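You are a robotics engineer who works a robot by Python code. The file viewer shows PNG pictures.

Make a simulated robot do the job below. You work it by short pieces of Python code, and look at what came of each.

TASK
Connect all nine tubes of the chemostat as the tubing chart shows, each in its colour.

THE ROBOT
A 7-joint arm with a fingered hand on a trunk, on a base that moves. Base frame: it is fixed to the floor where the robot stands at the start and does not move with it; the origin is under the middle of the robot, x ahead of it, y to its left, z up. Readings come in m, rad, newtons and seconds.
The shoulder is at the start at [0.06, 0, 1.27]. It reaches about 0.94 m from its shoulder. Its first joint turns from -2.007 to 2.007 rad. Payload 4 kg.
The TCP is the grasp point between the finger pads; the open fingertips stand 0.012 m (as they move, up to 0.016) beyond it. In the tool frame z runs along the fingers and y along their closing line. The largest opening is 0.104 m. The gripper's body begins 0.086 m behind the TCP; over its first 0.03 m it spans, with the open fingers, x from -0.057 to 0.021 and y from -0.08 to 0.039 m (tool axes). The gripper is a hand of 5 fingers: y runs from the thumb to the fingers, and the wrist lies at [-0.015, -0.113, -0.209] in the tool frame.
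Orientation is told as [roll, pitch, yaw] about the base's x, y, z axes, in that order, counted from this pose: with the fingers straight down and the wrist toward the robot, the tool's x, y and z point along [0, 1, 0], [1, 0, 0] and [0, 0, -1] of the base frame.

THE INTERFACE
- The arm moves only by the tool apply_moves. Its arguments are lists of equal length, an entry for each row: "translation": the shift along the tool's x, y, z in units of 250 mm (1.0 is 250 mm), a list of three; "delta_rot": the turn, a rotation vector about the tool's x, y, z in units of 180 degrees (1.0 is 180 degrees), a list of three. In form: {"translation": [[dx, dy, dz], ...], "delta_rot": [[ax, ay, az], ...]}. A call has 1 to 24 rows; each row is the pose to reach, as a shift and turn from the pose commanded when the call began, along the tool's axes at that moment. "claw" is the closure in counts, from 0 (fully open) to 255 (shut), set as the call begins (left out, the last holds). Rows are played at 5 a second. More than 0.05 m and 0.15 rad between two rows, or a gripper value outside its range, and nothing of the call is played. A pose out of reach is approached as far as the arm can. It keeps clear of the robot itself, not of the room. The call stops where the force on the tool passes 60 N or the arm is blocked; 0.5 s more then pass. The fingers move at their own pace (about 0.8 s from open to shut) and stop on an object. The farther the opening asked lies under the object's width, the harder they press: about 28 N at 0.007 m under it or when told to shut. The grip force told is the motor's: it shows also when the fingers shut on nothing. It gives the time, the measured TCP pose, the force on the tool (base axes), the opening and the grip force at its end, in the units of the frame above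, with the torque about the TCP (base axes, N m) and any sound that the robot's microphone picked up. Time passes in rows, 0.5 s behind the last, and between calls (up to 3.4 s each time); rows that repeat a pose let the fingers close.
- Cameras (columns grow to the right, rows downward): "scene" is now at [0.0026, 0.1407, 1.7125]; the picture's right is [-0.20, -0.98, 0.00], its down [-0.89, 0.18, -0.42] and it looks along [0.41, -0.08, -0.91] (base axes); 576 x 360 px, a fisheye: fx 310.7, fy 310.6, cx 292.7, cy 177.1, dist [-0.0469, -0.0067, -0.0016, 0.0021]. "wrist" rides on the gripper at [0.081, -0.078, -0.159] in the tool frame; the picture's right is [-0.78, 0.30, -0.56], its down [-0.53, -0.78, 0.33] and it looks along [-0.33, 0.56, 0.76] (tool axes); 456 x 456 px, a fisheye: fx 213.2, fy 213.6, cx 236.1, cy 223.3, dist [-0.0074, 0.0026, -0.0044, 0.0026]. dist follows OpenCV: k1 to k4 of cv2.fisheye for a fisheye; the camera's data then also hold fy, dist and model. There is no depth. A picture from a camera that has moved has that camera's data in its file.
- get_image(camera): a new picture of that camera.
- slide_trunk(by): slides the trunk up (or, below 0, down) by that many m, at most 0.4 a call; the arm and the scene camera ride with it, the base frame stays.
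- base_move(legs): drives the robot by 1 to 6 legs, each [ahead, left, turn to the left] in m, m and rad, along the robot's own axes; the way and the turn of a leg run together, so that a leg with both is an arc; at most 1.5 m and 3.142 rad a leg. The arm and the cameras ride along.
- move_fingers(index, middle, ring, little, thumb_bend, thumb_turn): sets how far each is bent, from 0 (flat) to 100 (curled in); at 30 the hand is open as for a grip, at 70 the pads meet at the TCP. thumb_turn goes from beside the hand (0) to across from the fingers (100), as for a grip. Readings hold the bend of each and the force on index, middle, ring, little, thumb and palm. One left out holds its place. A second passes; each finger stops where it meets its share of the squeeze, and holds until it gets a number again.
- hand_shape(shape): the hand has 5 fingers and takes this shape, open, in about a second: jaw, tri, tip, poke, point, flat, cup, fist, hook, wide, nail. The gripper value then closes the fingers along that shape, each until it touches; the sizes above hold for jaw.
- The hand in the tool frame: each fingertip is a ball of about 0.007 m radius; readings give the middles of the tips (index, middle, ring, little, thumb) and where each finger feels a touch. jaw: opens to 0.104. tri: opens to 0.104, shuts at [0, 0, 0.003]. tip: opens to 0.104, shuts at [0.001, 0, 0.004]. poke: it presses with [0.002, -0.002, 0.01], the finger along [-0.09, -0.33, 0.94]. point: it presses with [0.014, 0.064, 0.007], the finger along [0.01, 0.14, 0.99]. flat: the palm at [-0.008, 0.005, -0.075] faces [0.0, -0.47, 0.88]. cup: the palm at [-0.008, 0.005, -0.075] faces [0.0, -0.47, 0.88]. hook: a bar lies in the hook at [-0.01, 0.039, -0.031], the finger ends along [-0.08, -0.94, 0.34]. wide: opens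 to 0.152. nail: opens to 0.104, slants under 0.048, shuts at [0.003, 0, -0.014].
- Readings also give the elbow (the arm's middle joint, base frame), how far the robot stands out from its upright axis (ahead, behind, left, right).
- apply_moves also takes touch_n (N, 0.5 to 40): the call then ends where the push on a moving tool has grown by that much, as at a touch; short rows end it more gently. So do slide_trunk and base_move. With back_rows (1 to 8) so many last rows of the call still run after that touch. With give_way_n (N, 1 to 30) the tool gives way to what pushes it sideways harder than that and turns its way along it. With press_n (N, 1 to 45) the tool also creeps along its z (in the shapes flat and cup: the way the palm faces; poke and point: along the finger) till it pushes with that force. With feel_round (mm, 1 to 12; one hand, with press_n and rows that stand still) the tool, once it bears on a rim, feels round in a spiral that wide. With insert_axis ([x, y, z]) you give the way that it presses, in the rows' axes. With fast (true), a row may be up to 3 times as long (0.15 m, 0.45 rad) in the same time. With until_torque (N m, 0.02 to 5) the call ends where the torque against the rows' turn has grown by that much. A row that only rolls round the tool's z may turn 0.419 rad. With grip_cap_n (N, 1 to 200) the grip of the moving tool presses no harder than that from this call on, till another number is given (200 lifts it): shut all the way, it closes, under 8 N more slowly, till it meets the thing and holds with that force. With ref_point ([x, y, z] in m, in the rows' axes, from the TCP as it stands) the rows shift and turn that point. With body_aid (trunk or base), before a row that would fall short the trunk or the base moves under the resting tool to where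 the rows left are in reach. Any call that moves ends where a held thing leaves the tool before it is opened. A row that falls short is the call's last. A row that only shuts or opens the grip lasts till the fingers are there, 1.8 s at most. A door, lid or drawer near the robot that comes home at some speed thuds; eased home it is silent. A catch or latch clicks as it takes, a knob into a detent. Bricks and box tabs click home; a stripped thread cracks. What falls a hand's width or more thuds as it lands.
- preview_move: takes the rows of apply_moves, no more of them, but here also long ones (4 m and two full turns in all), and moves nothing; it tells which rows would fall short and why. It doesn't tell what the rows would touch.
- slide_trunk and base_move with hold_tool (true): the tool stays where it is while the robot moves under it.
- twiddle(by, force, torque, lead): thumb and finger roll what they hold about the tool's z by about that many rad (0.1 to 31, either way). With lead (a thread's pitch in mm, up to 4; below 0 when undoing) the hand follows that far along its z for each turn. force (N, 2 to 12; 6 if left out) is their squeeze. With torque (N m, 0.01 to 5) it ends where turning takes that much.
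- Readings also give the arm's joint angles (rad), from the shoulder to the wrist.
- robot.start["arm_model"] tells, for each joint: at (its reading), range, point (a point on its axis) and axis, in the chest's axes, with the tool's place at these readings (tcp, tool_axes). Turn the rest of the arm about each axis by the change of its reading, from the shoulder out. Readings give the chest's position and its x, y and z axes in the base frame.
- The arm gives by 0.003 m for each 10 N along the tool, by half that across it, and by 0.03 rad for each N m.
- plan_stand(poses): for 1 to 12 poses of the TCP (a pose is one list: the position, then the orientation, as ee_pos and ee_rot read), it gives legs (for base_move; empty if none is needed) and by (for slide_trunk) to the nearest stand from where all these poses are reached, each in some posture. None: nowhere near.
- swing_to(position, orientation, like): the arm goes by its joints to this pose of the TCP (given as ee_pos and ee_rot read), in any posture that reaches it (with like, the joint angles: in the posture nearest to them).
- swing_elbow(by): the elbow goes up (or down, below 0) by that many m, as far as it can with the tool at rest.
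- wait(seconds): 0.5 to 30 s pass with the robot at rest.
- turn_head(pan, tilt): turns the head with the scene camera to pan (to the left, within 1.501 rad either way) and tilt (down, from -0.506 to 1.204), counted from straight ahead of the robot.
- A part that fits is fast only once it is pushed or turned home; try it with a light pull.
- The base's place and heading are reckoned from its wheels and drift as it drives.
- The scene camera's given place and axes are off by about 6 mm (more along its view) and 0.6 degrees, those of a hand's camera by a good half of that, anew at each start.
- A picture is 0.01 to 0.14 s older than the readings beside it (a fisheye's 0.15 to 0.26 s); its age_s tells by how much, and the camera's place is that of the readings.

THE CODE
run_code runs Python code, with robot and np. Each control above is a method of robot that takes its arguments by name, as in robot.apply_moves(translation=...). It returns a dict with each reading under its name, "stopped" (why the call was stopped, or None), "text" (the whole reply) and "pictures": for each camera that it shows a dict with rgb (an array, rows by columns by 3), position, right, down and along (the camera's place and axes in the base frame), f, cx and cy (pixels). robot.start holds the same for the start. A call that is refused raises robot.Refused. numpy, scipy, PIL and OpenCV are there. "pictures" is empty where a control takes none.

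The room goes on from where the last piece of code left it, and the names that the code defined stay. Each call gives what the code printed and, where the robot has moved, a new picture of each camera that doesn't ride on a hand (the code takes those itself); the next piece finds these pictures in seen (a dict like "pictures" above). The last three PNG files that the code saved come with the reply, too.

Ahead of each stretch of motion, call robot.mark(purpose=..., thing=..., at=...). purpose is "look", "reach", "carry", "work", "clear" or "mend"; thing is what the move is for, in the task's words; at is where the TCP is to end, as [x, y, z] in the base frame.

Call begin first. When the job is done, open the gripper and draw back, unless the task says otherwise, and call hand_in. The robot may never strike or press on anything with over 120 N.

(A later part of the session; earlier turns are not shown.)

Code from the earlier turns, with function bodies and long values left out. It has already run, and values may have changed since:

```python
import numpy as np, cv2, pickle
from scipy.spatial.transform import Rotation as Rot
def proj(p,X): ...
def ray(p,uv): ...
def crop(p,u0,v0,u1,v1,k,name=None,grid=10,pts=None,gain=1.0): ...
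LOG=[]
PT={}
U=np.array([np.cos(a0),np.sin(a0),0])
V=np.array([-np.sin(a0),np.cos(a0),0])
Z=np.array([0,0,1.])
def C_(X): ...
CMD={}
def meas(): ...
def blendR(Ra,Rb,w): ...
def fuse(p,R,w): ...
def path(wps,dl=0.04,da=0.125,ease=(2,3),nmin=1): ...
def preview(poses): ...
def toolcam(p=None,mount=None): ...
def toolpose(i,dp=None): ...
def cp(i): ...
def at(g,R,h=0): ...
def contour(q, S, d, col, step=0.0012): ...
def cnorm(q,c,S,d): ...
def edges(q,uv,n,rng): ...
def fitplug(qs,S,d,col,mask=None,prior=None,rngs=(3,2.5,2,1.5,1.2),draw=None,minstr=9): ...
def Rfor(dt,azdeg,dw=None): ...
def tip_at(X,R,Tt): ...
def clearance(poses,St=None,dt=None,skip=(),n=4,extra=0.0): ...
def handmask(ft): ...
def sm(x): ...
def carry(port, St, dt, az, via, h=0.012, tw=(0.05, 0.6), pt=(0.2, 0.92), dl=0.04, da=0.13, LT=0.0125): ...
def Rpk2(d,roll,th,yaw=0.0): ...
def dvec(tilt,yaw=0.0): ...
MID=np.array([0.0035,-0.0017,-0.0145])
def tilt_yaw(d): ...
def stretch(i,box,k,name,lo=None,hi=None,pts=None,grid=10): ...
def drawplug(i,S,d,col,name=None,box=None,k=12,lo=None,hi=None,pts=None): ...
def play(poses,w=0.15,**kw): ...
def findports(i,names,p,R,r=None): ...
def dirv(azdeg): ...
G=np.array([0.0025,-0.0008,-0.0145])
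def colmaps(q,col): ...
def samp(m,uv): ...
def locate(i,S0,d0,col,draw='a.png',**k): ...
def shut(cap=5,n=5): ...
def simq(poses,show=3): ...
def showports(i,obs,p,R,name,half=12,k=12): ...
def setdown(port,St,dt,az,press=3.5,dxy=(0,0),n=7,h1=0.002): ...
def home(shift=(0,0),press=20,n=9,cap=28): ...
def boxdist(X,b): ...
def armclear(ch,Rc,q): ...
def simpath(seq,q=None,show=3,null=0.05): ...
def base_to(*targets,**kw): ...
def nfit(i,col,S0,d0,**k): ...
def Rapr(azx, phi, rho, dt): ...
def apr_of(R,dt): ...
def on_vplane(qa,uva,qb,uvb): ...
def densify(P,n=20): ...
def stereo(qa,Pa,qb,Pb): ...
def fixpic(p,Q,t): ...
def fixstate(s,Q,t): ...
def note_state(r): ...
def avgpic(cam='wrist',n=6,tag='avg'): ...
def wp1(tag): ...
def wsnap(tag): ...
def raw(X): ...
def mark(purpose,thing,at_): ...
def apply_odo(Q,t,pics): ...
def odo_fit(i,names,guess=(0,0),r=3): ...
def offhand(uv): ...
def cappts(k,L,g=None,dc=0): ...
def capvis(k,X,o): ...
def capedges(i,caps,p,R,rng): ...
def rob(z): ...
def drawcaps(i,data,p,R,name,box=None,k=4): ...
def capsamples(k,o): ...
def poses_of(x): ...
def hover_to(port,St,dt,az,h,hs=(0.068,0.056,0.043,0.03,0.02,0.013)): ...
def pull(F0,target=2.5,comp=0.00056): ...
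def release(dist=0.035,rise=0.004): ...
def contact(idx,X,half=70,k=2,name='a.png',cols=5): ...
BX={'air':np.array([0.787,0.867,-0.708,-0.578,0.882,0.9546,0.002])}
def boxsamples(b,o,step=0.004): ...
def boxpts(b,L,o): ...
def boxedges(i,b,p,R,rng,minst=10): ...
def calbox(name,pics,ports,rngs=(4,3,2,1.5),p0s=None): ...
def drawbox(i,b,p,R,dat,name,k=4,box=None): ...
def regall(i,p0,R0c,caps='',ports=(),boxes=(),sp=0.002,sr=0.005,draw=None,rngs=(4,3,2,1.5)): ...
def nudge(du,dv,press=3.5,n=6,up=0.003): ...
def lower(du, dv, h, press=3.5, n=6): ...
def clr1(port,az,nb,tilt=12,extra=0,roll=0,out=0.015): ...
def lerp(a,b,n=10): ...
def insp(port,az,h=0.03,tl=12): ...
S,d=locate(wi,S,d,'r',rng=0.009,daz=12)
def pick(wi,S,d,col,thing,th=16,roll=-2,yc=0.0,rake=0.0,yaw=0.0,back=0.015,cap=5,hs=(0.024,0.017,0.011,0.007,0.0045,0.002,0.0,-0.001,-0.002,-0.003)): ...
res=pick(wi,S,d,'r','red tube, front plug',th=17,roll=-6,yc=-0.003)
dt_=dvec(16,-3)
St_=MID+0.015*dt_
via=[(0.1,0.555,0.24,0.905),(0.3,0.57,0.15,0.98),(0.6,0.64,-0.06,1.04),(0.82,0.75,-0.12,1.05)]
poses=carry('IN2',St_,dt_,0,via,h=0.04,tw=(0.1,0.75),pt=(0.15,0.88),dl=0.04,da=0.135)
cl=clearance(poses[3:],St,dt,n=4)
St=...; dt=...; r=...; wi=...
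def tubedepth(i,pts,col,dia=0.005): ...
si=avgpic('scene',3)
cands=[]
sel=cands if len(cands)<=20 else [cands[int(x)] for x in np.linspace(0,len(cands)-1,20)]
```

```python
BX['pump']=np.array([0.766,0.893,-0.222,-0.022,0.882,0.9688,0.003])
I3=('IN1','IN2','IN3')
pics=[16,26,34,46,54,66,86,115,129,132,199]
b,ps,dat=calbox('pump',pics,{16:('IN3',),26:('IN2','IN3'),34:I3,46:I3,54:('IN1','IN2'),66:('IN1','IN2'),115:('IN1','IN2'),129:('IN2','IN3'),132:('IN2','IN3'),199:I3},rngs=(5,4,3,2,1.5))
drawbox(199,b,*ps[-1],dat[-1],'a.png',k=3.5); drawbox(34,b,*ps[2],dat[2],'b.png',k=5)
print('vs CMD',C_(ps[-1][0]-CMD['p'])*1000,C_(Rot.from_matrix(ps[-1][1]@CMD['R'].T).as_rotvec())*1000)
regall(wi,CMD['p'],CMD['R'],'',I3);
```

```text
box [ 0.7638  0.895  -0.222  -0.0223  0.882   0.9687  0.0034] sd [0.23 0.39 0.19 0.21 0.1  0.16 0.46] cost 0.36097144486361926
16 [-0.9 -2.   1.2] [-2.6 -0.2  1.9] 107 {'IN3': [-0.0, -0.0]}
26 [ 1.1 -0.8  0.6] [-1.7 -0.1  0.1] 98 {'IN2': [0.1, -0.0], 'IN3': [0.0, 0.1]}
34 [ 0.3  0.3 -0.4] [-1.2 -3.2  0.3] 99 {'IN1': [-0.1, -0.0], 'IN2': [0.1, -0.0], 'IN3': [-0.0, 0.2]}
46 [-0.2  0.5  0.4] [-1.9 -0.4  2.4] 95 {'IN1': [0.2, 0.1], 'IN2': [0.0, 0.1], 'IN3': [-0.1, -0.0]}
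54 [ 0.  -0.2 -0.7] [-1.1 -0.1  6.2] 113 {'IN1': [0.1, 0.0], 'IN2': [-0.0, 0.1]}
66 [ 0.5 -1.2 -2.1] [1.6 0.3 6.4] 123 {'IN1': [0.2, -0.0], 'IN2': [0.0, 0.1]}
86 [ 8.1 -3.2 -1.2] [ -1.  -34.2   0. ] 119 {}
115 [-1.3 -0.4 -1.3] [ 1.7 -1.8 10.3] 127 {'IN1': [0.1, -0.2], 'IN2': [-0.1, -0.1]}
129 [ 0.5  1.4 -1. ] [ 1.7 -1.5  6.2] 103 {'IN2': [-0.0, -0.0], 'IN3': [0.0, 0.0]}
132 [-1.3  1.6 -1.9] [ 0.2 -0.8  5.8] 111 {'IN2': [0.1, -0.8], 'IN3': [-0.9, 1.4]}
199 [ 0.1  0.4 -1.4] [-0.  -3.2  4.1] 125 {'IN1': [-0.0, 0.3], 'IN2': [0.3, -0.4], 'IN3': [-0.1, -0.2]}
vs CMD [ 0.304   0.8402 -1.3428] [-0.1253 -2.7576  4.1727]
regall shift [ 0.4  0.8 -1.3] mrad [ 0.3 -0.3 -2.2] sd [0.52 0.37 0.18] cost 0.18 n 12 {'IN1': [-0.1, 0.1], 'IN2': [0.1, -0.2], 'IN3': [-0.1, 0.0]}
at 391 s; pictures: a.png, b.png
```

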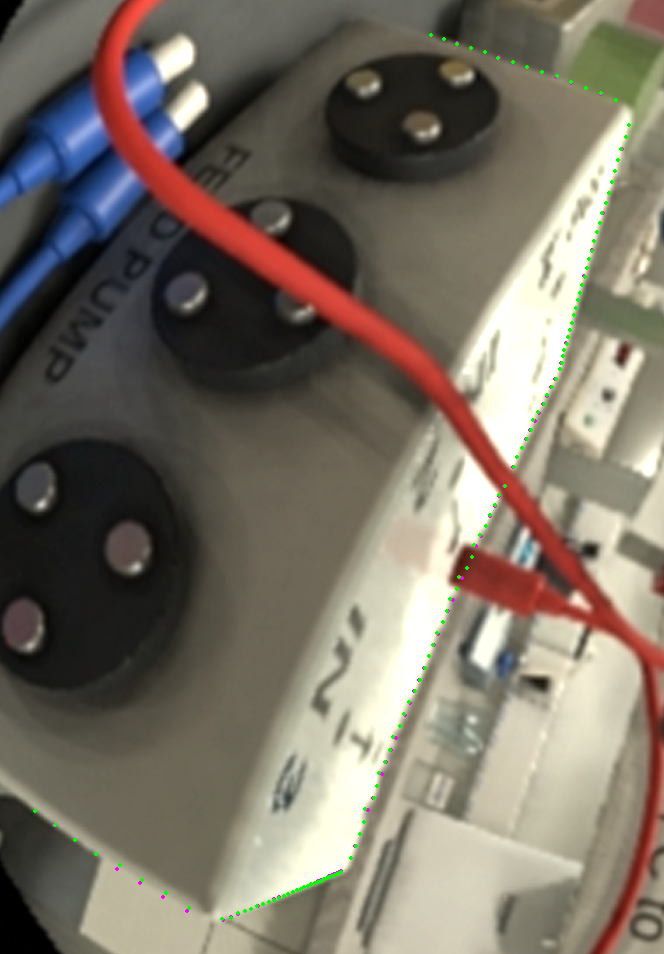

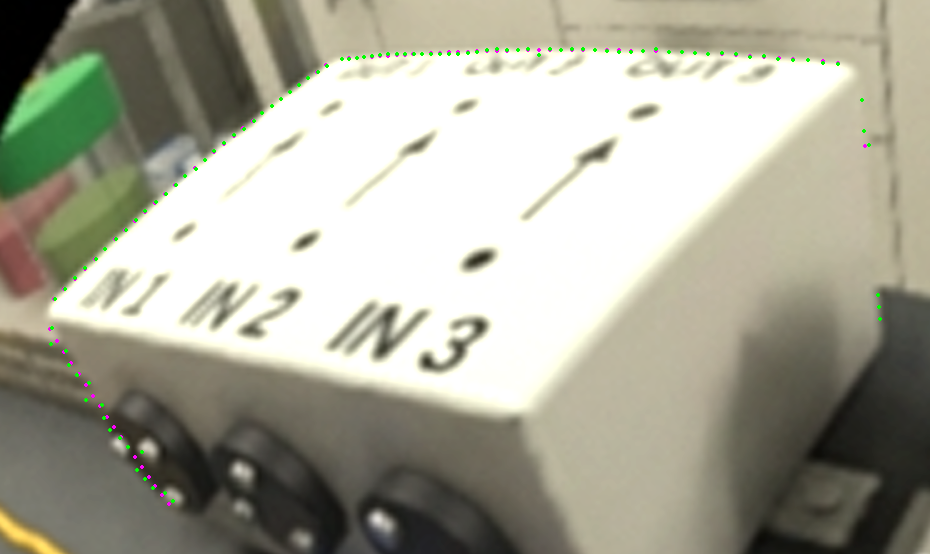

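```python
BX['pump']=b.copy()
p,R=regall(wi,CMD['p'],CMD['R'],'',I3,['pump'])
CMD['p']=p.copy(); CMD['R']=blendR(CMD['R'],R,0.7)
q=cp(wi); rr=ray(q,(152,201))[0]; o=np.array(q['position']); print('tube on edge',C_(o+rr*(0.763-o@U)/(rr@U)))
St,dt=nfit(wi,'r',MID+0.015*dvec(15,2),dvec(15,2),tilt=15,sth=0.03); Tt=St+0.012*dt
Ri=Rfor(dt,20); X=PT['IN2']
poses=path([tip_at(X+0.034*Z+0.035*V,blendR(CMD['R'],Ri,0.7),Tt),tip_at(X+0.02*Z+0.025*V,Ri,Tt),tip_at(X+0.012*Z,Ri,Tt)],dl=0.016,da=0.1)
poses.append(poses[-1]); print(len(poses)); clearance(poses+[tip_at(X-0.012*Z,Ri,Tt)],n=4)
mark('carry','red tube to IN 2',poses[-1][0])
r=play(poses,w=0)
wi=avgpic(n=3,tag='IN2 near')
p,R=regall(wi,CMD['p'],CMD['R'],'',(),['pump'],draw='a.png')
for tl in (18,12,6):
    S_,d_=nfit(wi,'r',MID+0.015*dvec(tl,0),dvec(tl,0),sth=0.05); print('   tip-port',C_(p+R@(S_+0.012*d_)-PT['IN2'])*1000,C_(R@d_))
drawplug(wi,S_,d_,'r','b.png',k=12)
crop(cp(wi),0,0,456,456,2.2,'w.png',grid=50,gain=1.1,pts=proj(toolcam(LOG[wi]),(PT['IN2']-p)@R))
```

```text
regall shift [ 0.3  0.8 -1.3] mrad [-0.1 -2.7  3.7] sd [0.2  0.15 0.06] cost 0.25 n 137 {'IN1': [-0.0, 0.3], 'IN2': [0.3, -0.3], 'IN3': [-0.1, -0.2]}
tube on edge [ 0.763  -0.1219  0.9641]
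S [ 0.0185 -0.0033 -0.0094] d [0.9603 0.0701 0.2702] tilt 15.7 yaw 4.0 out 15.5 mm off 0.8 y -2.8 gap 22.1 line 6.8 shear 2.3 cost 0.47
10
clearance: ['pump/idip row10 7mm', 'plug OUT2/tprox row5 44mm', 'table/cam row10 47mm', 'chart/tprox row5 82mm']
t 393.2 uvz [ 0.8112 -0.1149  1.0084] F(uvz) [ 0.1 -0.3 -0.1] w 0.0065 g 5.4 ff [5.7, 0.0, 0.0, 0.0, 5.4, 0.0] q [-0.76  1.25 -0.77  1.79 -0.57 -1.53 -0.73] stop None ['touch: [[0.0024, 0.0053, -0.0113], -, -, -, [0.0029, -0.0073, -0.0123]]']
   err mm [ 0.3 -1.9  0.4] mrad [ 1.8 -0.3 -2.8]
regall shift [-1.1  0.4 -1.9] mrad [ 0.6 -2.8  0.2] sd [0.43 0.33 0.14] cost 0.64 n 108 {}
S [ 0.0172 -0.0036 -0.0097] d [0.957  0.0626 0.2832] tilt 16.5 yaw 3.6 out 14.7 mm off 0.6 y -2.9 gap 21.8 line 7.4 shear -0.5 cost 0.65
   tip-port [-0.6354  0.1994 11.4015] [ 0.018  -0.0016 -0.9998]
S [ 0.018  -0.0042 -0.0109] d [0.9811 0.0153 0.1931] tilt 11.1 yaw 0.9 out 15.3 mm off 0.6 y -2.8 gap 21.8 line 7.4 shear -0.5 cost 0.68
   tip-port [-2.4984 -1.7937 11.0143] [-0.052  -0.0791 -0.9955]
S [ 0.0183 -0.0024 -0.0122] d [0.988  0.0989 0.1188] tilt 6.9 yaw 5.7 out 15.3 mm off 0.4 y -2.3 gap 21.8 line 7.4 shear -0.5 cost 0.49
   tip-port [-5.5896  0.0722 11.0384] [-0.1509 -0.027  -0.9882]
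at 393 s; pictures: scene, a.png, b.png, w.png
```

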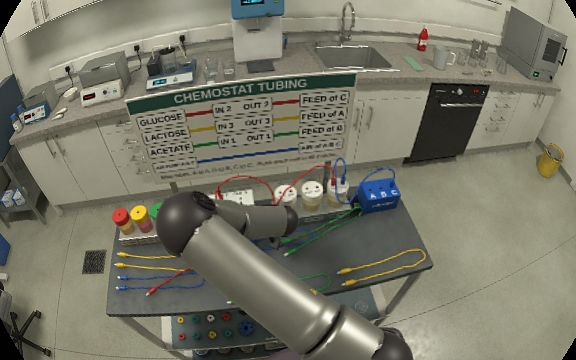

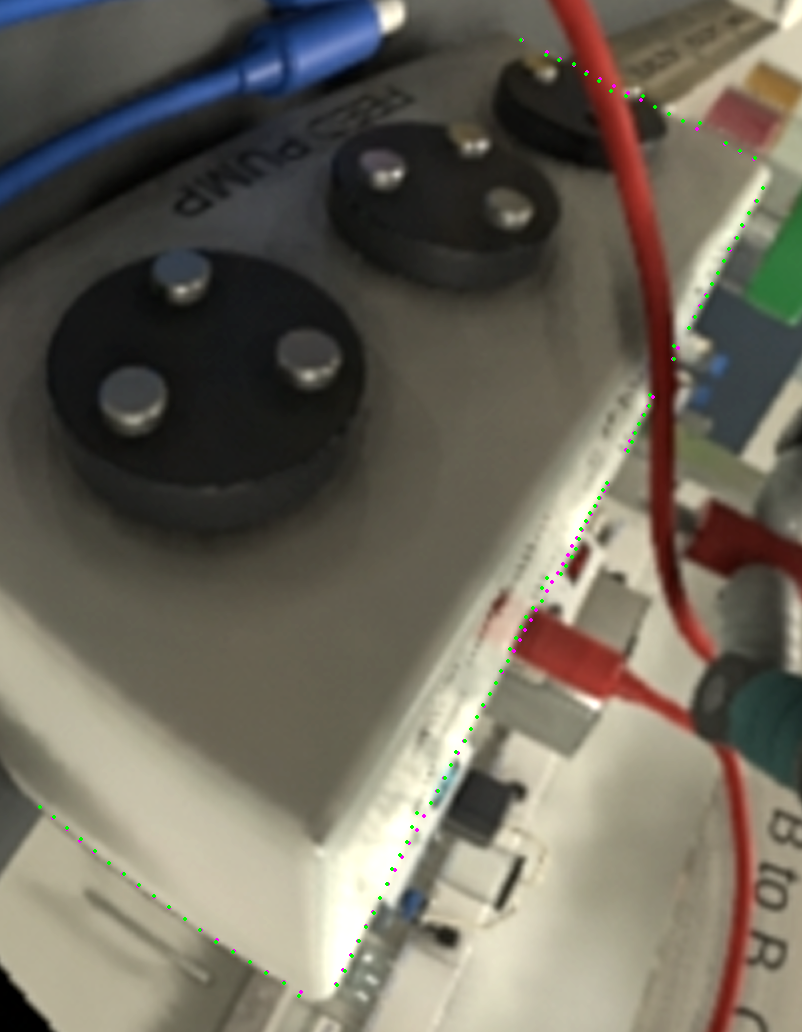

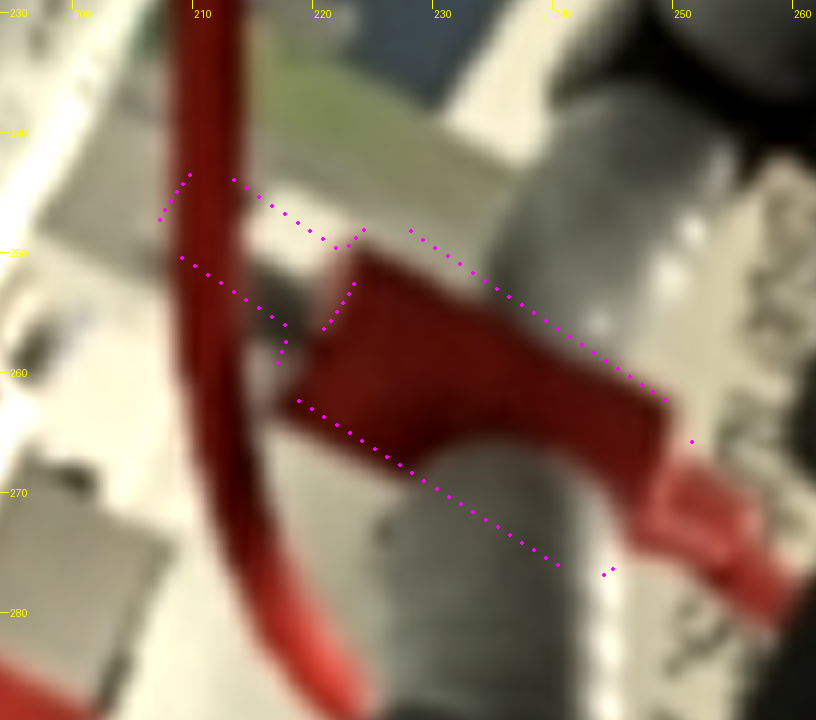

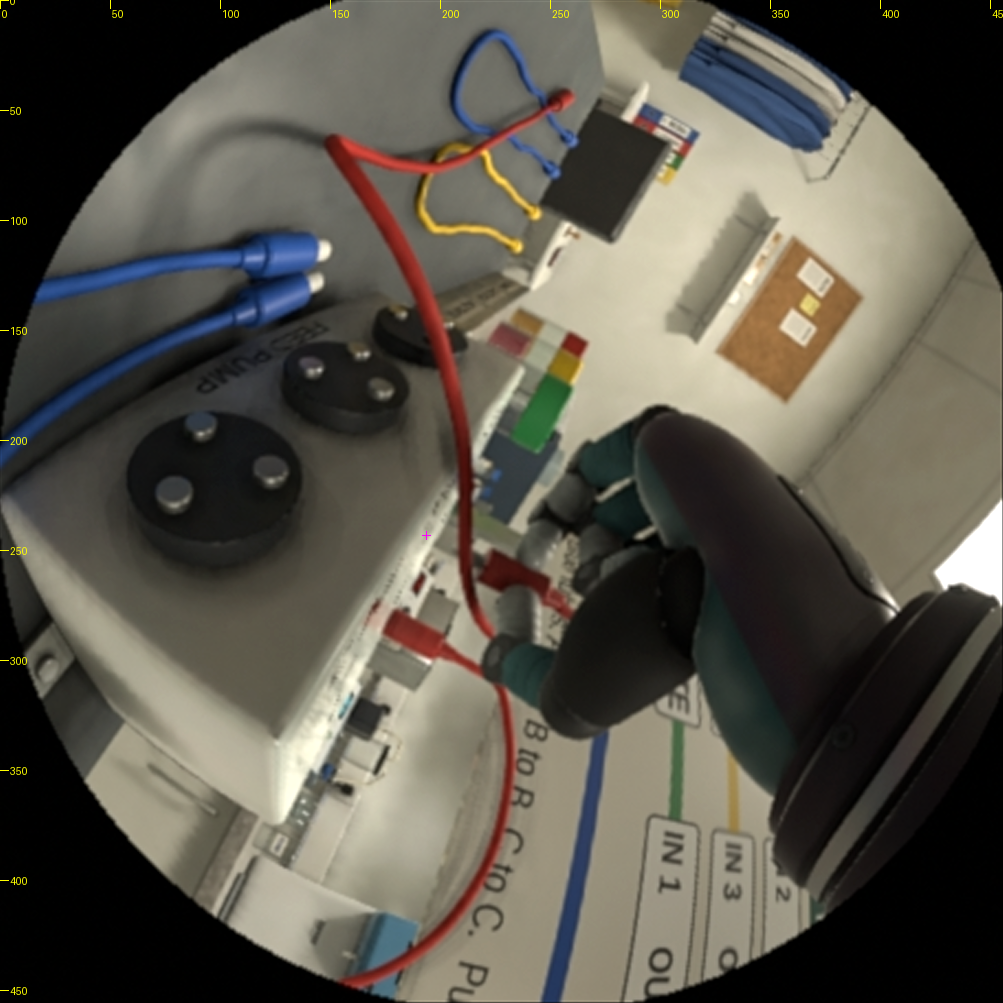

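```python
wi=avgpic(n=8,tag='IN2 near2'); q=cp(wi); o=np.array(q['position'])
for uv in [(210,205),(211,212),(211,220),(211,230)]:
    rr=ray(q,uv)[0]; print(uv,'on u=.763',C_(o+rr*(0.763-o@U)/(rr@U)))
P=tubedepth(wi,[(222,287),(217,280),(213,268),(211,242),(211,232),(210,200),(208,185),(203,165),(196,140),(185,115),(170,92),(157,72)],'r',0.0048)
print('tip dist',np.linalg.norm(p+R@Tt-o))
si=avgpic('scene',6); stretch(si,(195,165,265,220),16,'s.png',lo=20,hi=255,pts=proj(cp(si),[PT['IN2'],PT['OUT2'],p+R@(St-0.04*dt)]))
```

```text
(210, 205) on u=.763 [ 0.763  -0.1204  0.9691]
(211, 212) on u=.763 [ 0.763  -0.1272  0.9724]
(211, 220) on u=.763 [ 0.763  -0.1349  0.9751]
(211, 230) on u=.763 [ 0.763  -0.1437  0.9782]
[222. 287.] w 3.0 px dist 0.343 [ 0.947 -0.033  1.033]
[217. 280.] w 4.3 px dist 0.239 [ 0.865 -0.092  1.009]
[213. 268.] w 5.2 px dist 0.198 [ 0.828 -0.111  0.996]
[211. 242.] w 6.1 px dist 0.168 [ 0.794 -0.119  0.982]
[211. 232.] w 8.8 px dist 0.116 [ 0.756 -0.154  0.978]
[210. 200.] w 7.1 px dist 0.144 [ 0.758 -0.122  0.968]
[208. 185.] w 7.1 px dist 0.145 [ 0.752 -0.118  0.961]
[203. 165.] w 7.7 px dist 0.135 [ 0.738 -0.123  0.954]
[196. 140.] w 3.5 px dist 0.301 [0.779 0.03  0.899]
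[185. 115.] w 7.7 px dist 0.140 [ 0.716 -0.118  0.928]
[170.  92.] w 8.3 px dist 0.133 [ 0.703 -0.127  0.918]
[157.  72.] w 6.0 px dist 0.189 [ 0.695 -0.083  0.879]
tip dist 0.16850806790785408
at 393 s; pictures: s.png
```

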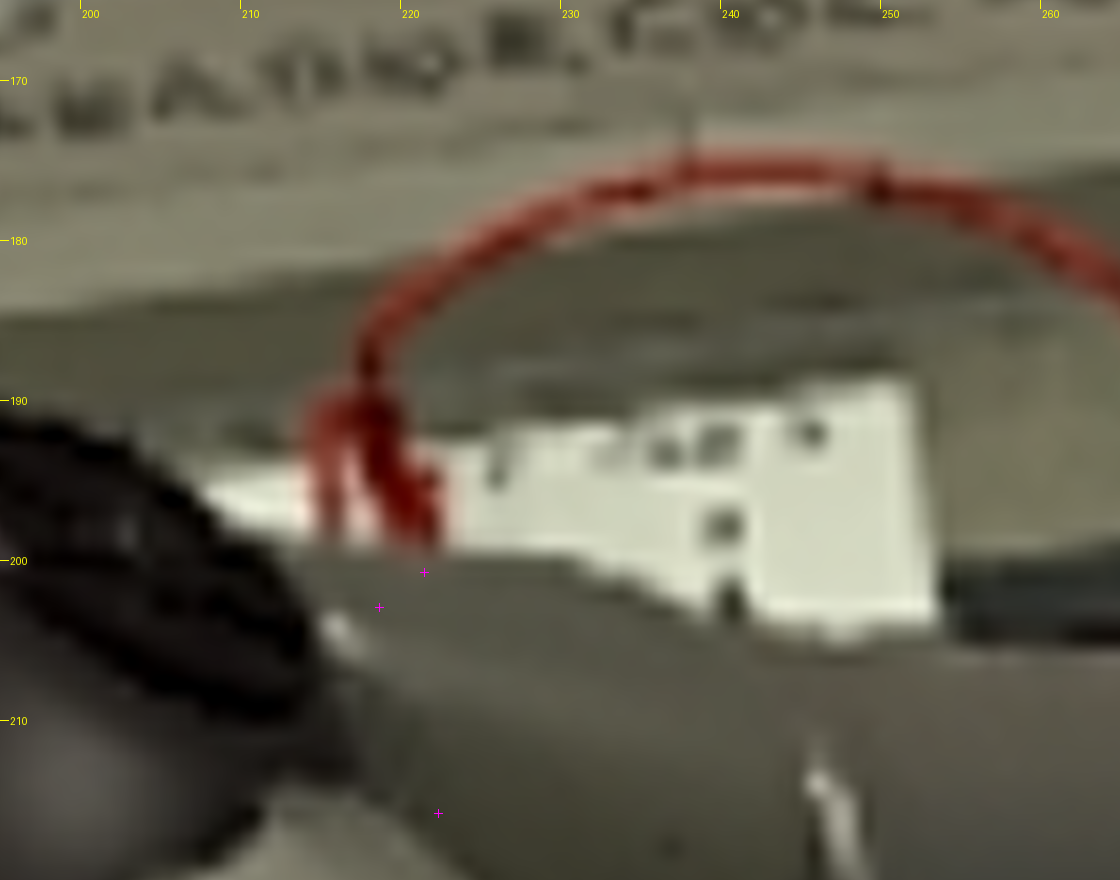

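```python
fuse(p,CMD['R'],0.7)
dt=dvec(15,3); St=MID+0.015*dt+np.array([0,-0.001,0]); Tt=St+0.012*dt
Ri=Rfor(dt,25); X=PT['IN2']; e=dirv(115)
pts=[(0.016,0.0),(0.024,-0.002),(0.032,-0.008),(0.03,-0.016),(0.02,-0.019),(0.011,-0.014),(0.007,-0.002),(0.006,0.012),(0.006,0.024),(0.006,0.03),(0.007,0.022),(0.008,0.009),(0.008,0.002),(0.008,0.0),(0.008,0.0)]
R0c=CMD['R'].copy(); poses=[tip_at(X+h*Z+s*e,blendR(R0c,Ri,min(1,(j+1)/4)),Tt) for j,(h,s) in enumerate(pts)]
clearance(poses,n=3)
mark('mend','lead the red tube aside from IN 2',poses[-1][0])
r=play(poses,w=0)
wi=avgpic(n=4,tag='IN2 near3')
p,R=regall(wi,CMD['p'],CMD['R'],'',(),['pump'])
for tl in (18,12,6):
    S_,d_=nfit(wi,'r',MID+0.015*dvec(tl,0),dvec(tl,0),sth=0.05); print('   tip-port',C_(p+R@(S_+0.012*d_)-PT['IN2'])*1000,C_(R@d_))
drawplug(wi,S_,d_,'r','b.png',k=12)
crop(cp(wi),0,0,456,456,2.2,'w.png',grid=50,gain=1.1,pts=proj(toolcam(LOG[wi]),(PT['IN2']-p)@R))
```

```text
clearance: ['pump/itip row7 25mm', 'plug OUT2/ttip row5 41mm', 'table/cam row7 61mm']
t 396.3 uvz [ 0.8123 -0.1157  1.0053] F(uvz) [0.1 0.3 0.6] w 0.0065 g 6.0 ff [5.8, 0.0, 0.0, 0.0, 5.4, 0.0] q [-0.71  1.29 -0.78  1.74 -0.64 -1.62 -0.73] stop None ['touch: [[0.0022, 0.0051, -0.0109], -, -, -, [0.0022, -0.0082, -0.0121]]']
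   err mm [ 0.7 -2.4  1.8] mrad [1.5 3.1 0.4]
regall shift [-0.9  0.3 -0.7] mrad [4.4 1.8 0.3] sd [0.43 0.26 0.13] cost 0.39 n 106 {}
S [ 0.0165 -0.0013 -0.0092] d [ 0.9462 -0.0439  0.3205] tilt 18.7 yaw -2.5 out 14.3 mm off 0.2 y 0.9 gap 21.8 line 7.4 shear -0.5 cost 0.52
   tip-port [1.4732 1.0145 8.3989] [ 0.0983 -0.054  -0.9937]
S [ 0.0167 -0.0017 -0.01  ] d [ 0.9618 -0.06    0.267 ] tilt 15.5 yaw -3.4 out 14.3 mm off 0.2 y 0.8 gap 21.8 line 7.4 shear -0.5 cost 0.52
   tip-port [ 0.3903 -0.1366  8.4517] [ 0.0552 -0.0927 -0.9942]
S [ 0.0195 -0.0034 -0.0128] d [ 0.9886 -0.1321  0.0716] tilt 4.1 yaw -7.6 out 16.7 mm off 0.0 y 0.4 gap 21.8 line 7.4 shear -0.5 cost 0.49
   tip-port [-3.6673 -5.0499  6.8257] [-0.0901 -0.2418 -0.9661]
at 396 s; pictures: scene, b.png, w.png
```

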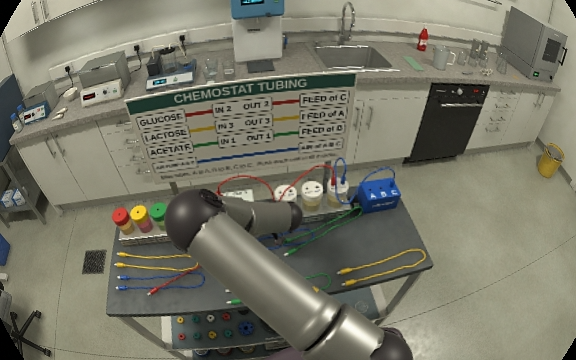

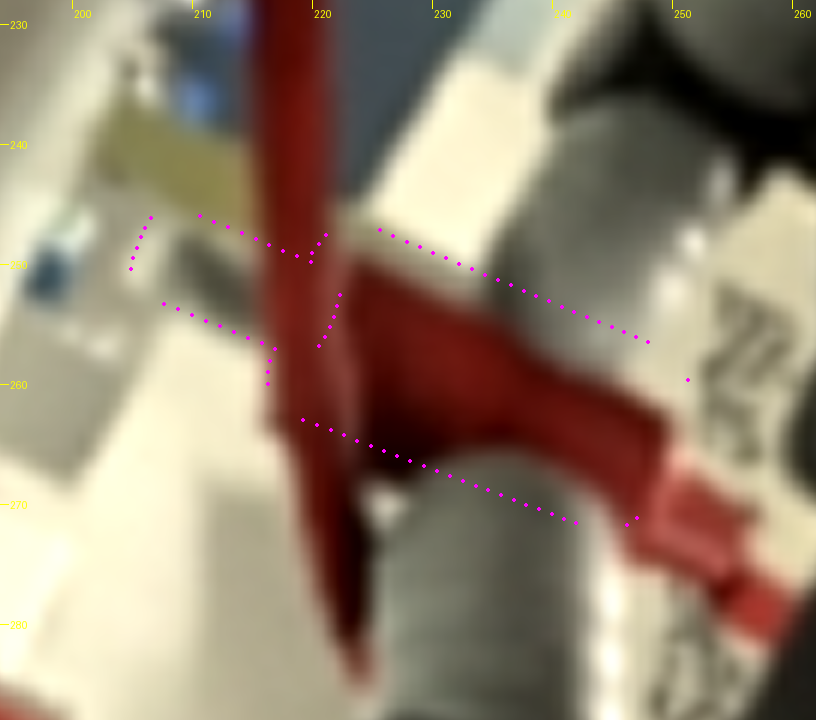

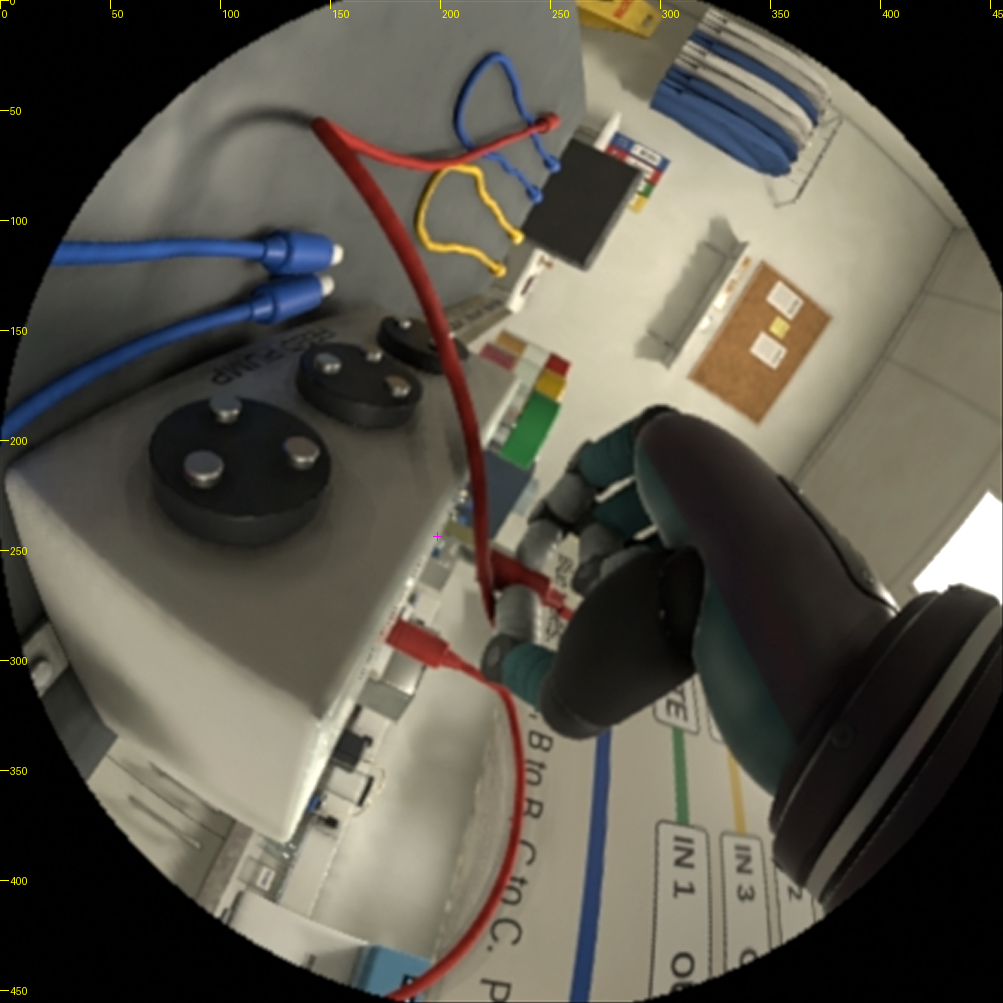

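```python
TOUCH=[]
_ns=note_state
def note_state(r):
    r=_ns(r)
    if 'fingertips' in r:
        t=r.get('touch') or [None]*5
        if t[0] is not None and t[4] is not None and r['grasp_force']>2: TOUCH.append((r['time'],np.array(t[0]),np.array(t[4]),np.array(r['fingertips'][0]),np.array(r['fingertips'][4])))
    return r
def gripgeo(n=4):
    T=TOUCH[-n:]; c=np.mean([(t[1]+t[2])/2 for t in T],0); ey=np.mean([t[3]-t[4] for t in T],0); return c,ey/np.linalg.norm(ey)
def hfit(i,col,c=None,ey=None,tilts=(-8,-3,2,7,12,17,22),out=0.015,excl=None,syaw=1.2,yb=1.0,sz=0.0006,sy=0.001,quiet=False,tprior=None,draw='b.png'):
    if c is None: c,ey=gripgeo()
    c=c+np.array([0,-0.0012,0.0007]); ft=np.array(LOG[i]['st']['fingertips']); hm=handmask(ft); tc=toolcam(LOG[i])
    mask=hm if excl is None else (lambda q,cc,uv: hm(q,cc,uv)&~excl(uv))
    def prior(S,d):
        e=(S-c)-((S-c)@d)*d; n=np.cross(d,ey); n/=np.linalg.norm(n)
        return np.array([e@ey/sy,e@n/sz,(np.degrees(d@ey)-yb)/syaw,0 if tprior is None else (tilt_yaw(d)[0]-tprior[0])/tprior[1]])
    res=[]
    for tl in tilts:
        d0=dvec(tl,0); d0=d0-(d0@ey-np.radians(yb))*ey; d0/=np.linalg.norm(d0)
        S,d,sd,cost=fitplug([tc],c+out*d0,d0,col,mask=mask,prior=prior,rngs=(3,2.5,2,1.5,1.2))
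        o=np.array(tc['position']); cc=contour(tc,S,d,col,0.0008); uv,n=cnorm(tc,cc,S,d); k=mask(tc,cc,uv); tt,st=edges(tc,uv[k],n[k],1.5)
        score=np.mean(np.where(st>9,np.log1p((tt/0.35)**2),2.0))+np.sum(prior(S,d)**2)/k.sum()
        res.append((score,S,d)); 
        if not quiet: print('  start %d: tilt %.1f yaw %.1f out %.1f'%(tl,*tilt_yaw(d),(S-c)@d*1000),'tip',np.round((S+0.012*d)*1000,1),'prior',np.round(prior(S,d),1),'score %.2f'%score)
    sc,S,d=min(res,key=lambda x:x[0]); print('best tilt %.1f yaw %.1f'%tilt_yaw(d),'tip',np.round((S+0.012*d)*1000,1),'score %.2f'%sc)
    if draw: drawplug(i,S,d,col,draw,k=12)
    return S,d
c=np.array([0.0021,-0.0013,-0.0117]); ey=np.array([0.015,1,0.12]); ey/=np.linalg.norm(ey)
hfit(199,'r',c,ey,draw='a.png')
S_,d_=hfit(wi,'r',c,ey,excl=lambda uv:(uv[:,0]>213.5)&(uv[:,0]<224.5)); print('tip-port',C_(p+R@(S_+0.012*d_)-PT['IN2'])*1000,C_(R@d_))
ib=[i for i,l in enumerate(LOG) if l['tag']=='PC lifted'][0]
hfit(ib,'b',np.array([0.0036,-0.0006,-0.0145]),np.array([0.03,1,0.085]),draw=None);
```

```text
start -8: tilt -7.8 yaw 1.3 out 14.1 tip [ 27.9  -1.1 -14.7] prior [ 0.7 -0.4  0.2  0. ] score 1.54
  start -3: tilt 7.5 yaw -0.1 out 15.7 tip [29.5 -2.8 -6.9] prior [-0.2  0.9  0.5  0. ] score 0.44
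  start 2: tilt 7.9 yaw 0.0 out 15.7 tip [29.5 -2.7 -6.7] prior [-0.2  0.9  0.7  0. ] score 0.44
  start 7: tilt 7.7 yaw 0.0 out 15.7 tip [29.5 -2.8 -6.8] prior [-0.2  0.9  0.6  0. ] score 0.41
  start 12: tilt 7.5 yaw -0.1 out 15.7 tip [29.5 -2.8 -6.9] prior [-0.2  0.8  0.5  0. ] score 0.43
  start 17: tilt 7.6 yaw -0.0 out 15.7 tip [29.5 -2.8 -6.9] prior [-0.2  0.9  0.6  0. ] score 0.41
  start 22: tilt 7.9 yaw 0.1 out 15.7 tip [29.5 -2.7 -6.7] prior [-0.2  0.8  0.7  0. ] score 0.44
best tilt 7.6 yaw -0.0 tip [29.5 -2.8 -6.9] score 0.41
  start -8: tilt -11.2 yaw 1.1 out 16.2 tip [ 29.8  -1.5 -16.4] prior [ 0.4  0.1 -0.3  0. ] score 1.41
  start -3: tilt 4.6 yaw -0.2 out 14.4 tip [28.4 -2.9 -8.8] prior [-0.3  0.3  0.2  0. ] score 0.52
  start 2: tilt 4.6 yaw -0.2 out 14.3 tip [28.3 -3.  -8.7] prior [-0.4  0.3  0.2  0. ] score 0.50
  start 7: tilt 4.6 yaw -0.2 out 14.3 tip [28.3 -2.9 -8.8] prior [-0.3  0.3  0.2  0. ] score 0.50
  start 12: tilt 8.3 yaw -0.8 out 14.3 tip [28.1 -3.4 -7.1] prior [-0.6  0.3  0.1  0. ] score 0.79
  start 17: tilt 8.6 yaw -0.8 out 14.3 tip [28.1 -3.5 -7. ] prior [-0.6  0.3  0.1  0. ] score 0.79
  start 22: tilt 8.5 yaw -0.8 out 14.3 tip [28.1 -3.4 -7. ] prior [-0.6  0.3  0.1  0. ] score 0.77
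best tilt 4.6 yaw -0.2 tip [28.3 -2.9 -8.8] score 0.50
tip-port [-1.1058 -1.4439  8.8636] [-0.1406 -0.1237 -0.9823]
  start -8: tilt 16.8 yaw -1.9 out 16.2 tip [30.5 -3.  -5.3] prior [-0.2  0.7  0.1  0. ] score 0.66
  start -3: tilt 19.0 yaw -1.3 out 16.1 tip [30.1 -2.7 -4.5] prior [-0.3  0.4  0.8  0. ] score 0.58
  start 2: tilt 16.8 yaw -2.0 out 16.2 tip [30.5 -3.  -5.3] prior [-0.2  0.7  0.1  0. ] score 0.66
  start 7: tilt 18.8 yaw -1.1 out 16.1 tip [30.1 -2.6 -4.4] prior [-0.3  0.6  0.9  0. ] score 0.57
  start 12: tilt 18.8 yaw -1.1 out 16.1 tip [30.1 -2.6 -4.4] prior [-0.2  0.6  0.9  0. ] score 0.59
  start 17: tilt 18.9 yaw -1.1 out 16.1 tip [30.1 -2.6 -4.4] prior [-0.2  0.6  0.9  0. ] score 0.62
  start 22: tilt 16.8 yaw -2.0 out 16.2 tip [30.5 -3.1 -5.3] prior [-0.2  0.7  0.   0. ] score 0.65
best tilt 18.8 yaw -1.1 tip [30.1 -2.6 -4.4] score 0.57
at 396 s; pictures: a.png, b.png
```

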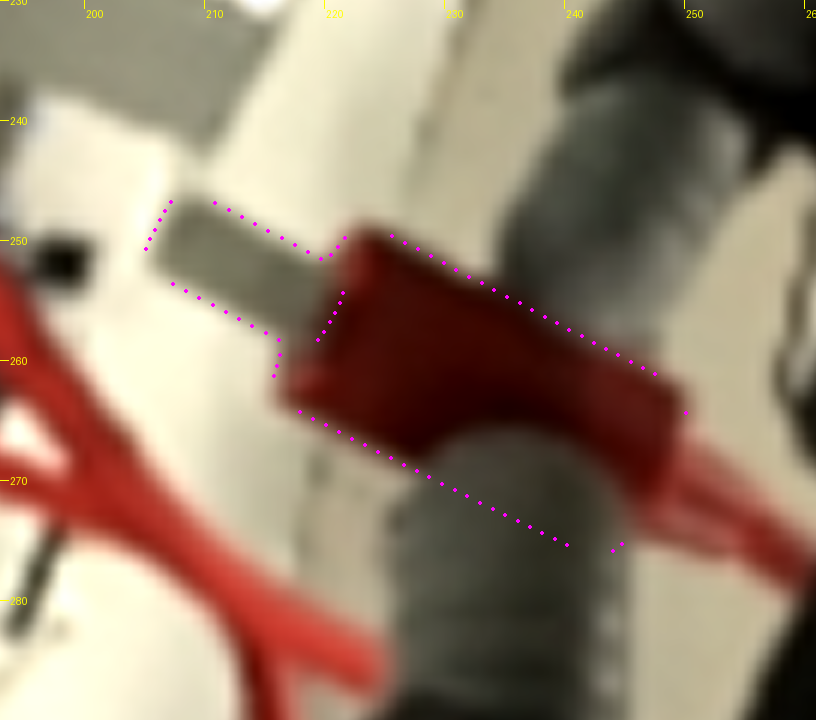

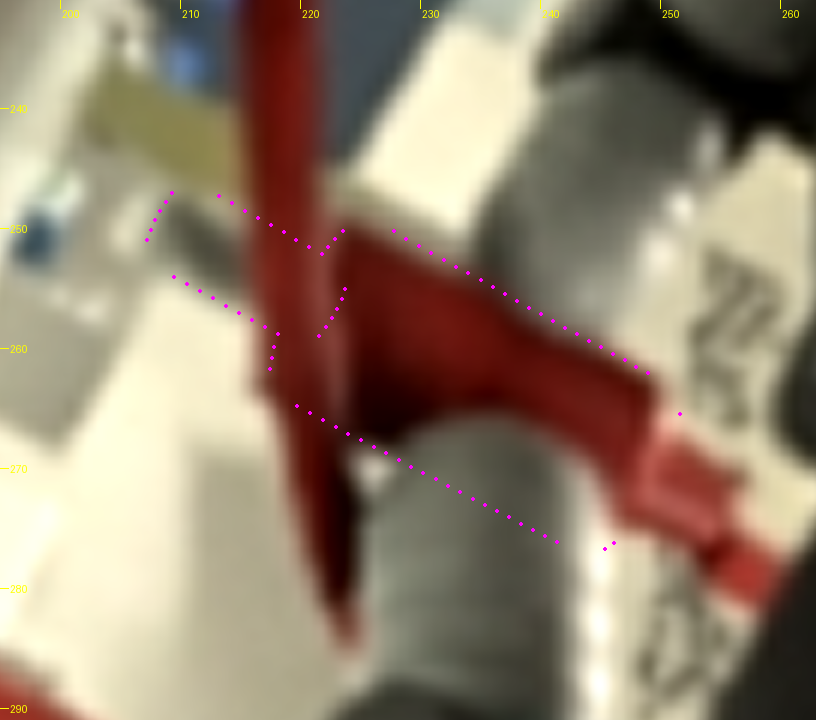

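```python
CMD['p']=p.copy(); CMD['R']=blendR(CMD['R'],R,0.5)
St,dt=S_,d_; Tt=St+0.012*dt
def approach(port,St,dt,az,h,n=4):
    Tt=St+0.012*dt; Ri=Rfor(dt,az); X=PT[port]+h*Z; cur=CMD['p']+CMD['R']@Tt; R0c=CMD['R'].copy()
    n=max(n,int(np.ceil(Rot.from_matrix(Ri@R0c.T).magnitude()/0.075)),int(np.ceil(np.linalg.norm(cur-X)/0.008)))
    return [tip_at(cur+(X-cur)*np.where(np.abs(Z)>0.5,sm(f),sm(min(1,f*1.3))),blendR(R0c,Ri,sm(f)),Tt) for f in np.linspace(0,1,n+1)[1:]]+[tip_at(X,Ri,Tt)]
poses=approach('IN2',St,dt,12,0.0045)
clearance(poses+[tip_at(PT['IN2']-0.012*Z,poses[-1][1],Tt)],n=3)
mark('work','red tube into IN 2',poses[-1][0]-0.016*Z)
r=play(poses,w=0)
wi=avgpic(n=4,tag='IN2 near4')
p,R=regall(wi,CMD['p'],CMD['R'],'',(),['pump'])
print(gripgeo())
S_,d_=hfit(wi,'r',c,ey,tilts=(-3,2,7),excl=lambda uv:(uv[:,0]>213.5)&(uv[:,0]<224.5)); print('tip-port',C_(p+R@(S_+0.012*d_)-PT['IN2'])*1000,C_(R@d_))
crop(cp(wi),0,0,456,456,2.2,'w.png',grid=50,gain=1.1,pts=proj(toolcam(LOG[wi]),(PT['IN2']-p)@R))
```

```text
clearance: ['pump/idip row6 6mm', 'table/cam row6 6mm', 'plug OUT2/ttip row0 45mm']
t 397.6 uvz [ 0.8103 -0.1193  1.0033] F(uvz) [0.  0.  0.6] w 0.0065 g 5.8 ff [5.8, 0.0, 0.1, 0.0, 5.5, 0.1] q [-0.74  1.31 -0.63  1.82 -0.26 -1.62 -0.92] stop None ['touch: [[0.0014, 0.0049, -0.0112], -, -, -, [0.0017, -0.0081, -0.0119]]']
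   err mm [ 0.9 -2.2  2.3] mrad [2.5 1.3 0.7]
regall shift [-0.5 -0.8  1.2] mrad [0.1 1.8 1.2] sd [0.47 0.43 0.2 ] cost 0.51 n 70 {}
(array([ 0.0015, -0.0016, -0.0116]), array([-0.0092,  0.9917,  0.1285]))
  start -3: tilt -10.0 yaw 1.8 out 14.4 tip [ 28.   -0.8 -15.7] prior [ 0.9 -0.4  0.4  0. ] score 0.93
  start 2: tilt 3.6 yaw 0.4 out 12.0 tip [26.  -2.6 -9.4] prior [-0.3  0.2  0.6  0. ] score 0.86
  start 7: tilt 3.6 yaw 0.5 out 12.0 tip [26.  -2.7 -9.4] prior [-0.3  0.2  0.6  0. ] score 0.86
best tilt 3.6 yaw 0.4 tip [26.  -2.6 -9.4] score 0.86
tip-port [-1.1001 -0.6316  8.062 ] [-0.0212  0.0068 -0.9998]
at 398 s; pictures: scene, b.png, w.png
```

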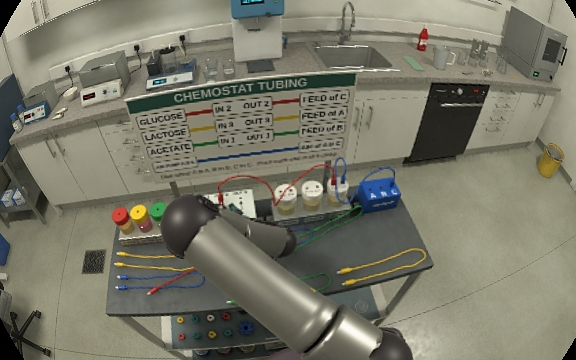

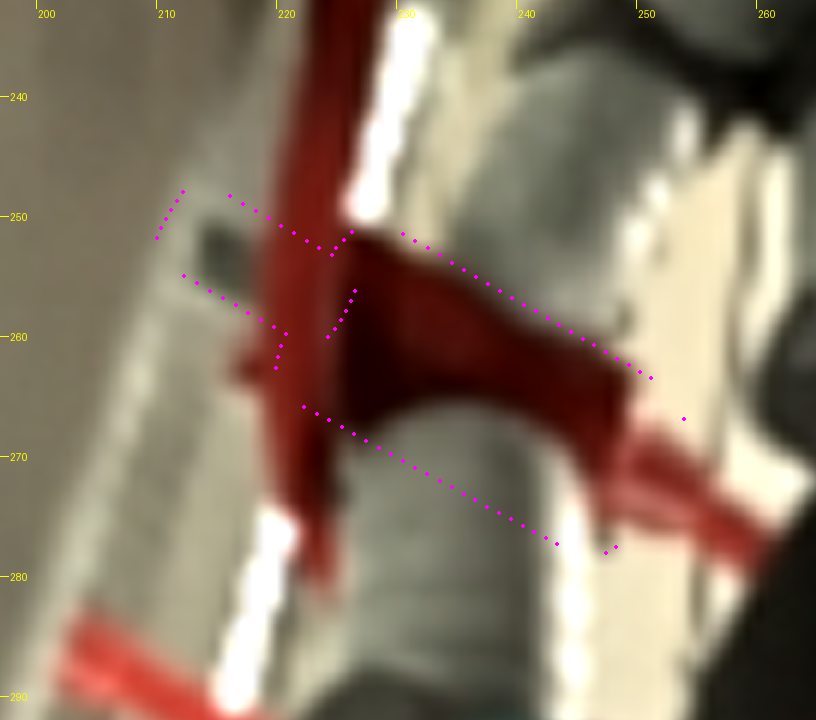

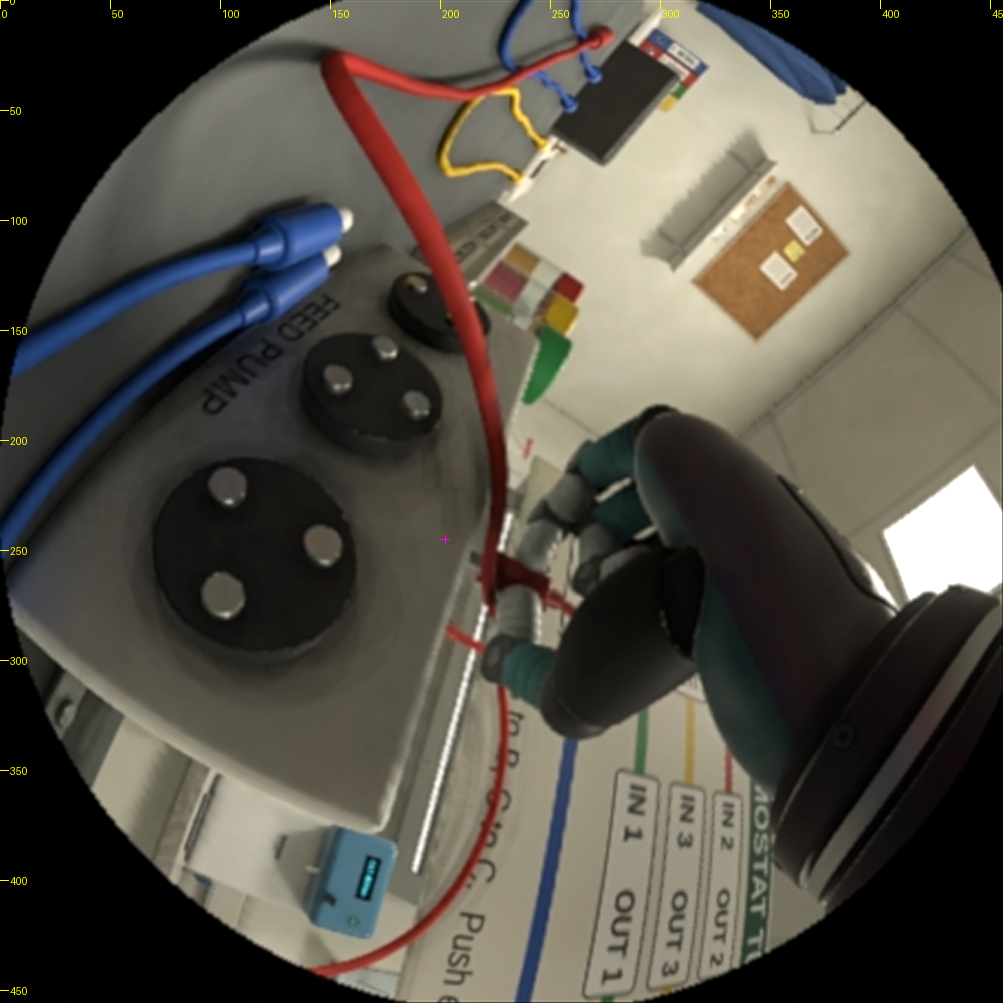

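```python
e=C_(p+R@Tt-PT['IN2']); print(e*1000)
r=lower(-e[0]+0.0003,-e[1]*0.8,e[2]-0.0005)
wi=avgpic(n=2,tag='IN2 set')
p,R=regall(wi,CMD['p']+0.002*Z,CMD['R'],'',(),['pump'])
print('tip-port',C_(p+R@Tt-PT['IN2'])*1000)
drawplug(wi,St,dt,'r','b.png',k=12)
```

```text
[-0.5816 -0.8434  5.7019]
t 399.4 uvz [ 0.8127 -0.1177  0.9968] F(uvz) [-1.4 -0.4  2.7] w 0.0054 g 13.0 ff [12.0, 0.1, 0.0, 0.1, 11.7, 0.0] q [-0.74  1.32 -0.62  1.81 -0.26 -1.62 -0.92] stop None ['mean force: [-0.48, -0.22, 4.08]', 'touch: [[0.0014, 0.0052, -0.0087], -, -, -, [-0.0007, -0.0069, -0.0103]]']
depth by readings 1.3 mm [0.0029, 0.0092, -0.0127] [0.0011, -0.0133, -0.0151] None
regall shift [ 0.7 -0.9  1. ] mrad [3.9 1.4 3.9] sd [0.42 0.38 0.22] cost 0.55 n 68 {}
tip-port [ 1.5217 -0.1483 -1.239 ]
at 399 s; pictures: scene, b.png
```

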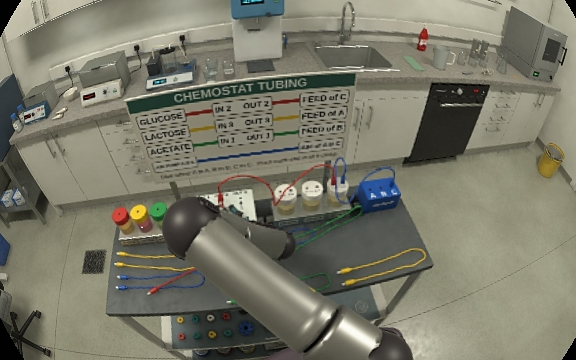

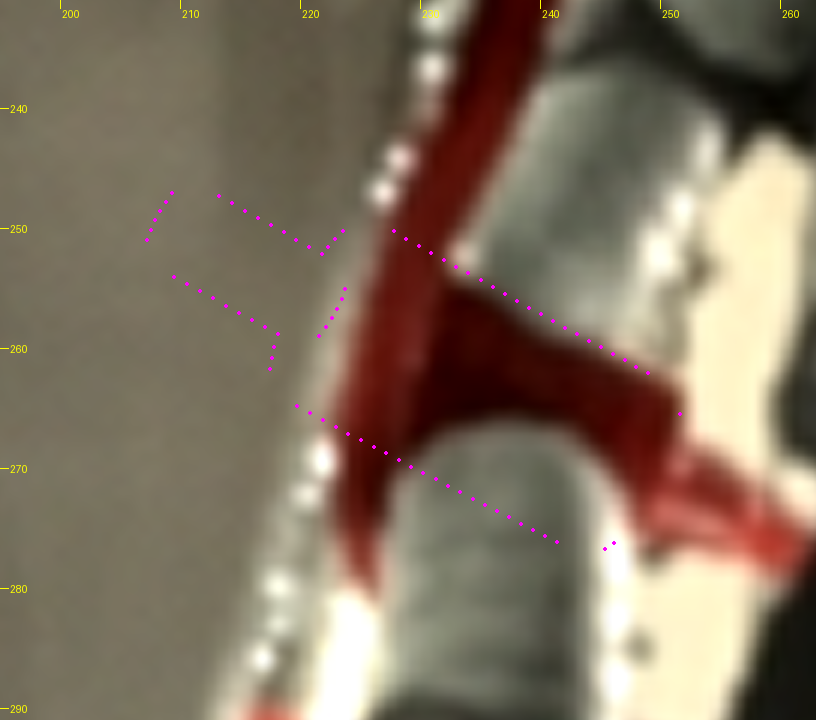

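```python
mark('mend','red tube into IN 2',CMD['p']-0.006*Z)
p0,R0c=CMD['p'].copy(),CMD['R'].copy(); sh=-0.0013*U+0.0003*V
r=play([(p0+0.003*Z,R0c),(p0+0.005*Z+0.6*sh,R0c),(p0+0.005*Z+sh,R0c)],w=0,claw=255,grip_cap_n=9)
wi=avgpic(n=4,tag='IN2 lifted')
p,R=regall(wi,CMD['p'],CMD['R'],'',(),['pump'],draw='a.png')
print('tip-port',C_(p+R@Tt-PT['IN2'])*1000)
drawplug(wi,St,dt,'r','b.png',k=12)
```

```text
t 400.4 uvz [ 0.8117 -0.1176  1.0016] F(uvz) [-0.  -0.9  0.6] w 0.006 g 4.1 ff [5.0, 0.0, 0.0, 0.0, 4.6, 0.0] q [-0.74  1.31 -0.63  1.82 -0.26 -1.61 -0.92] stop None ['touch: [[0.0024, 0.0053, -0.011], -, -, -, [0.0016, -0.0068, -0.0105]]']
   err mm [ 2.6 -1.4  4.3] mrad [2.5 1.3 0.7]
regall shift [ 1.4 -1.  -0.3] mrad [ 6.5 -2.   3.9] sd [0.41 0.41 0.26] cost 0.52 n 59 {}
tip-port [1.0965 0.1091 0.3878]
at 400 s; pictures: scene, a.png, b.png
```

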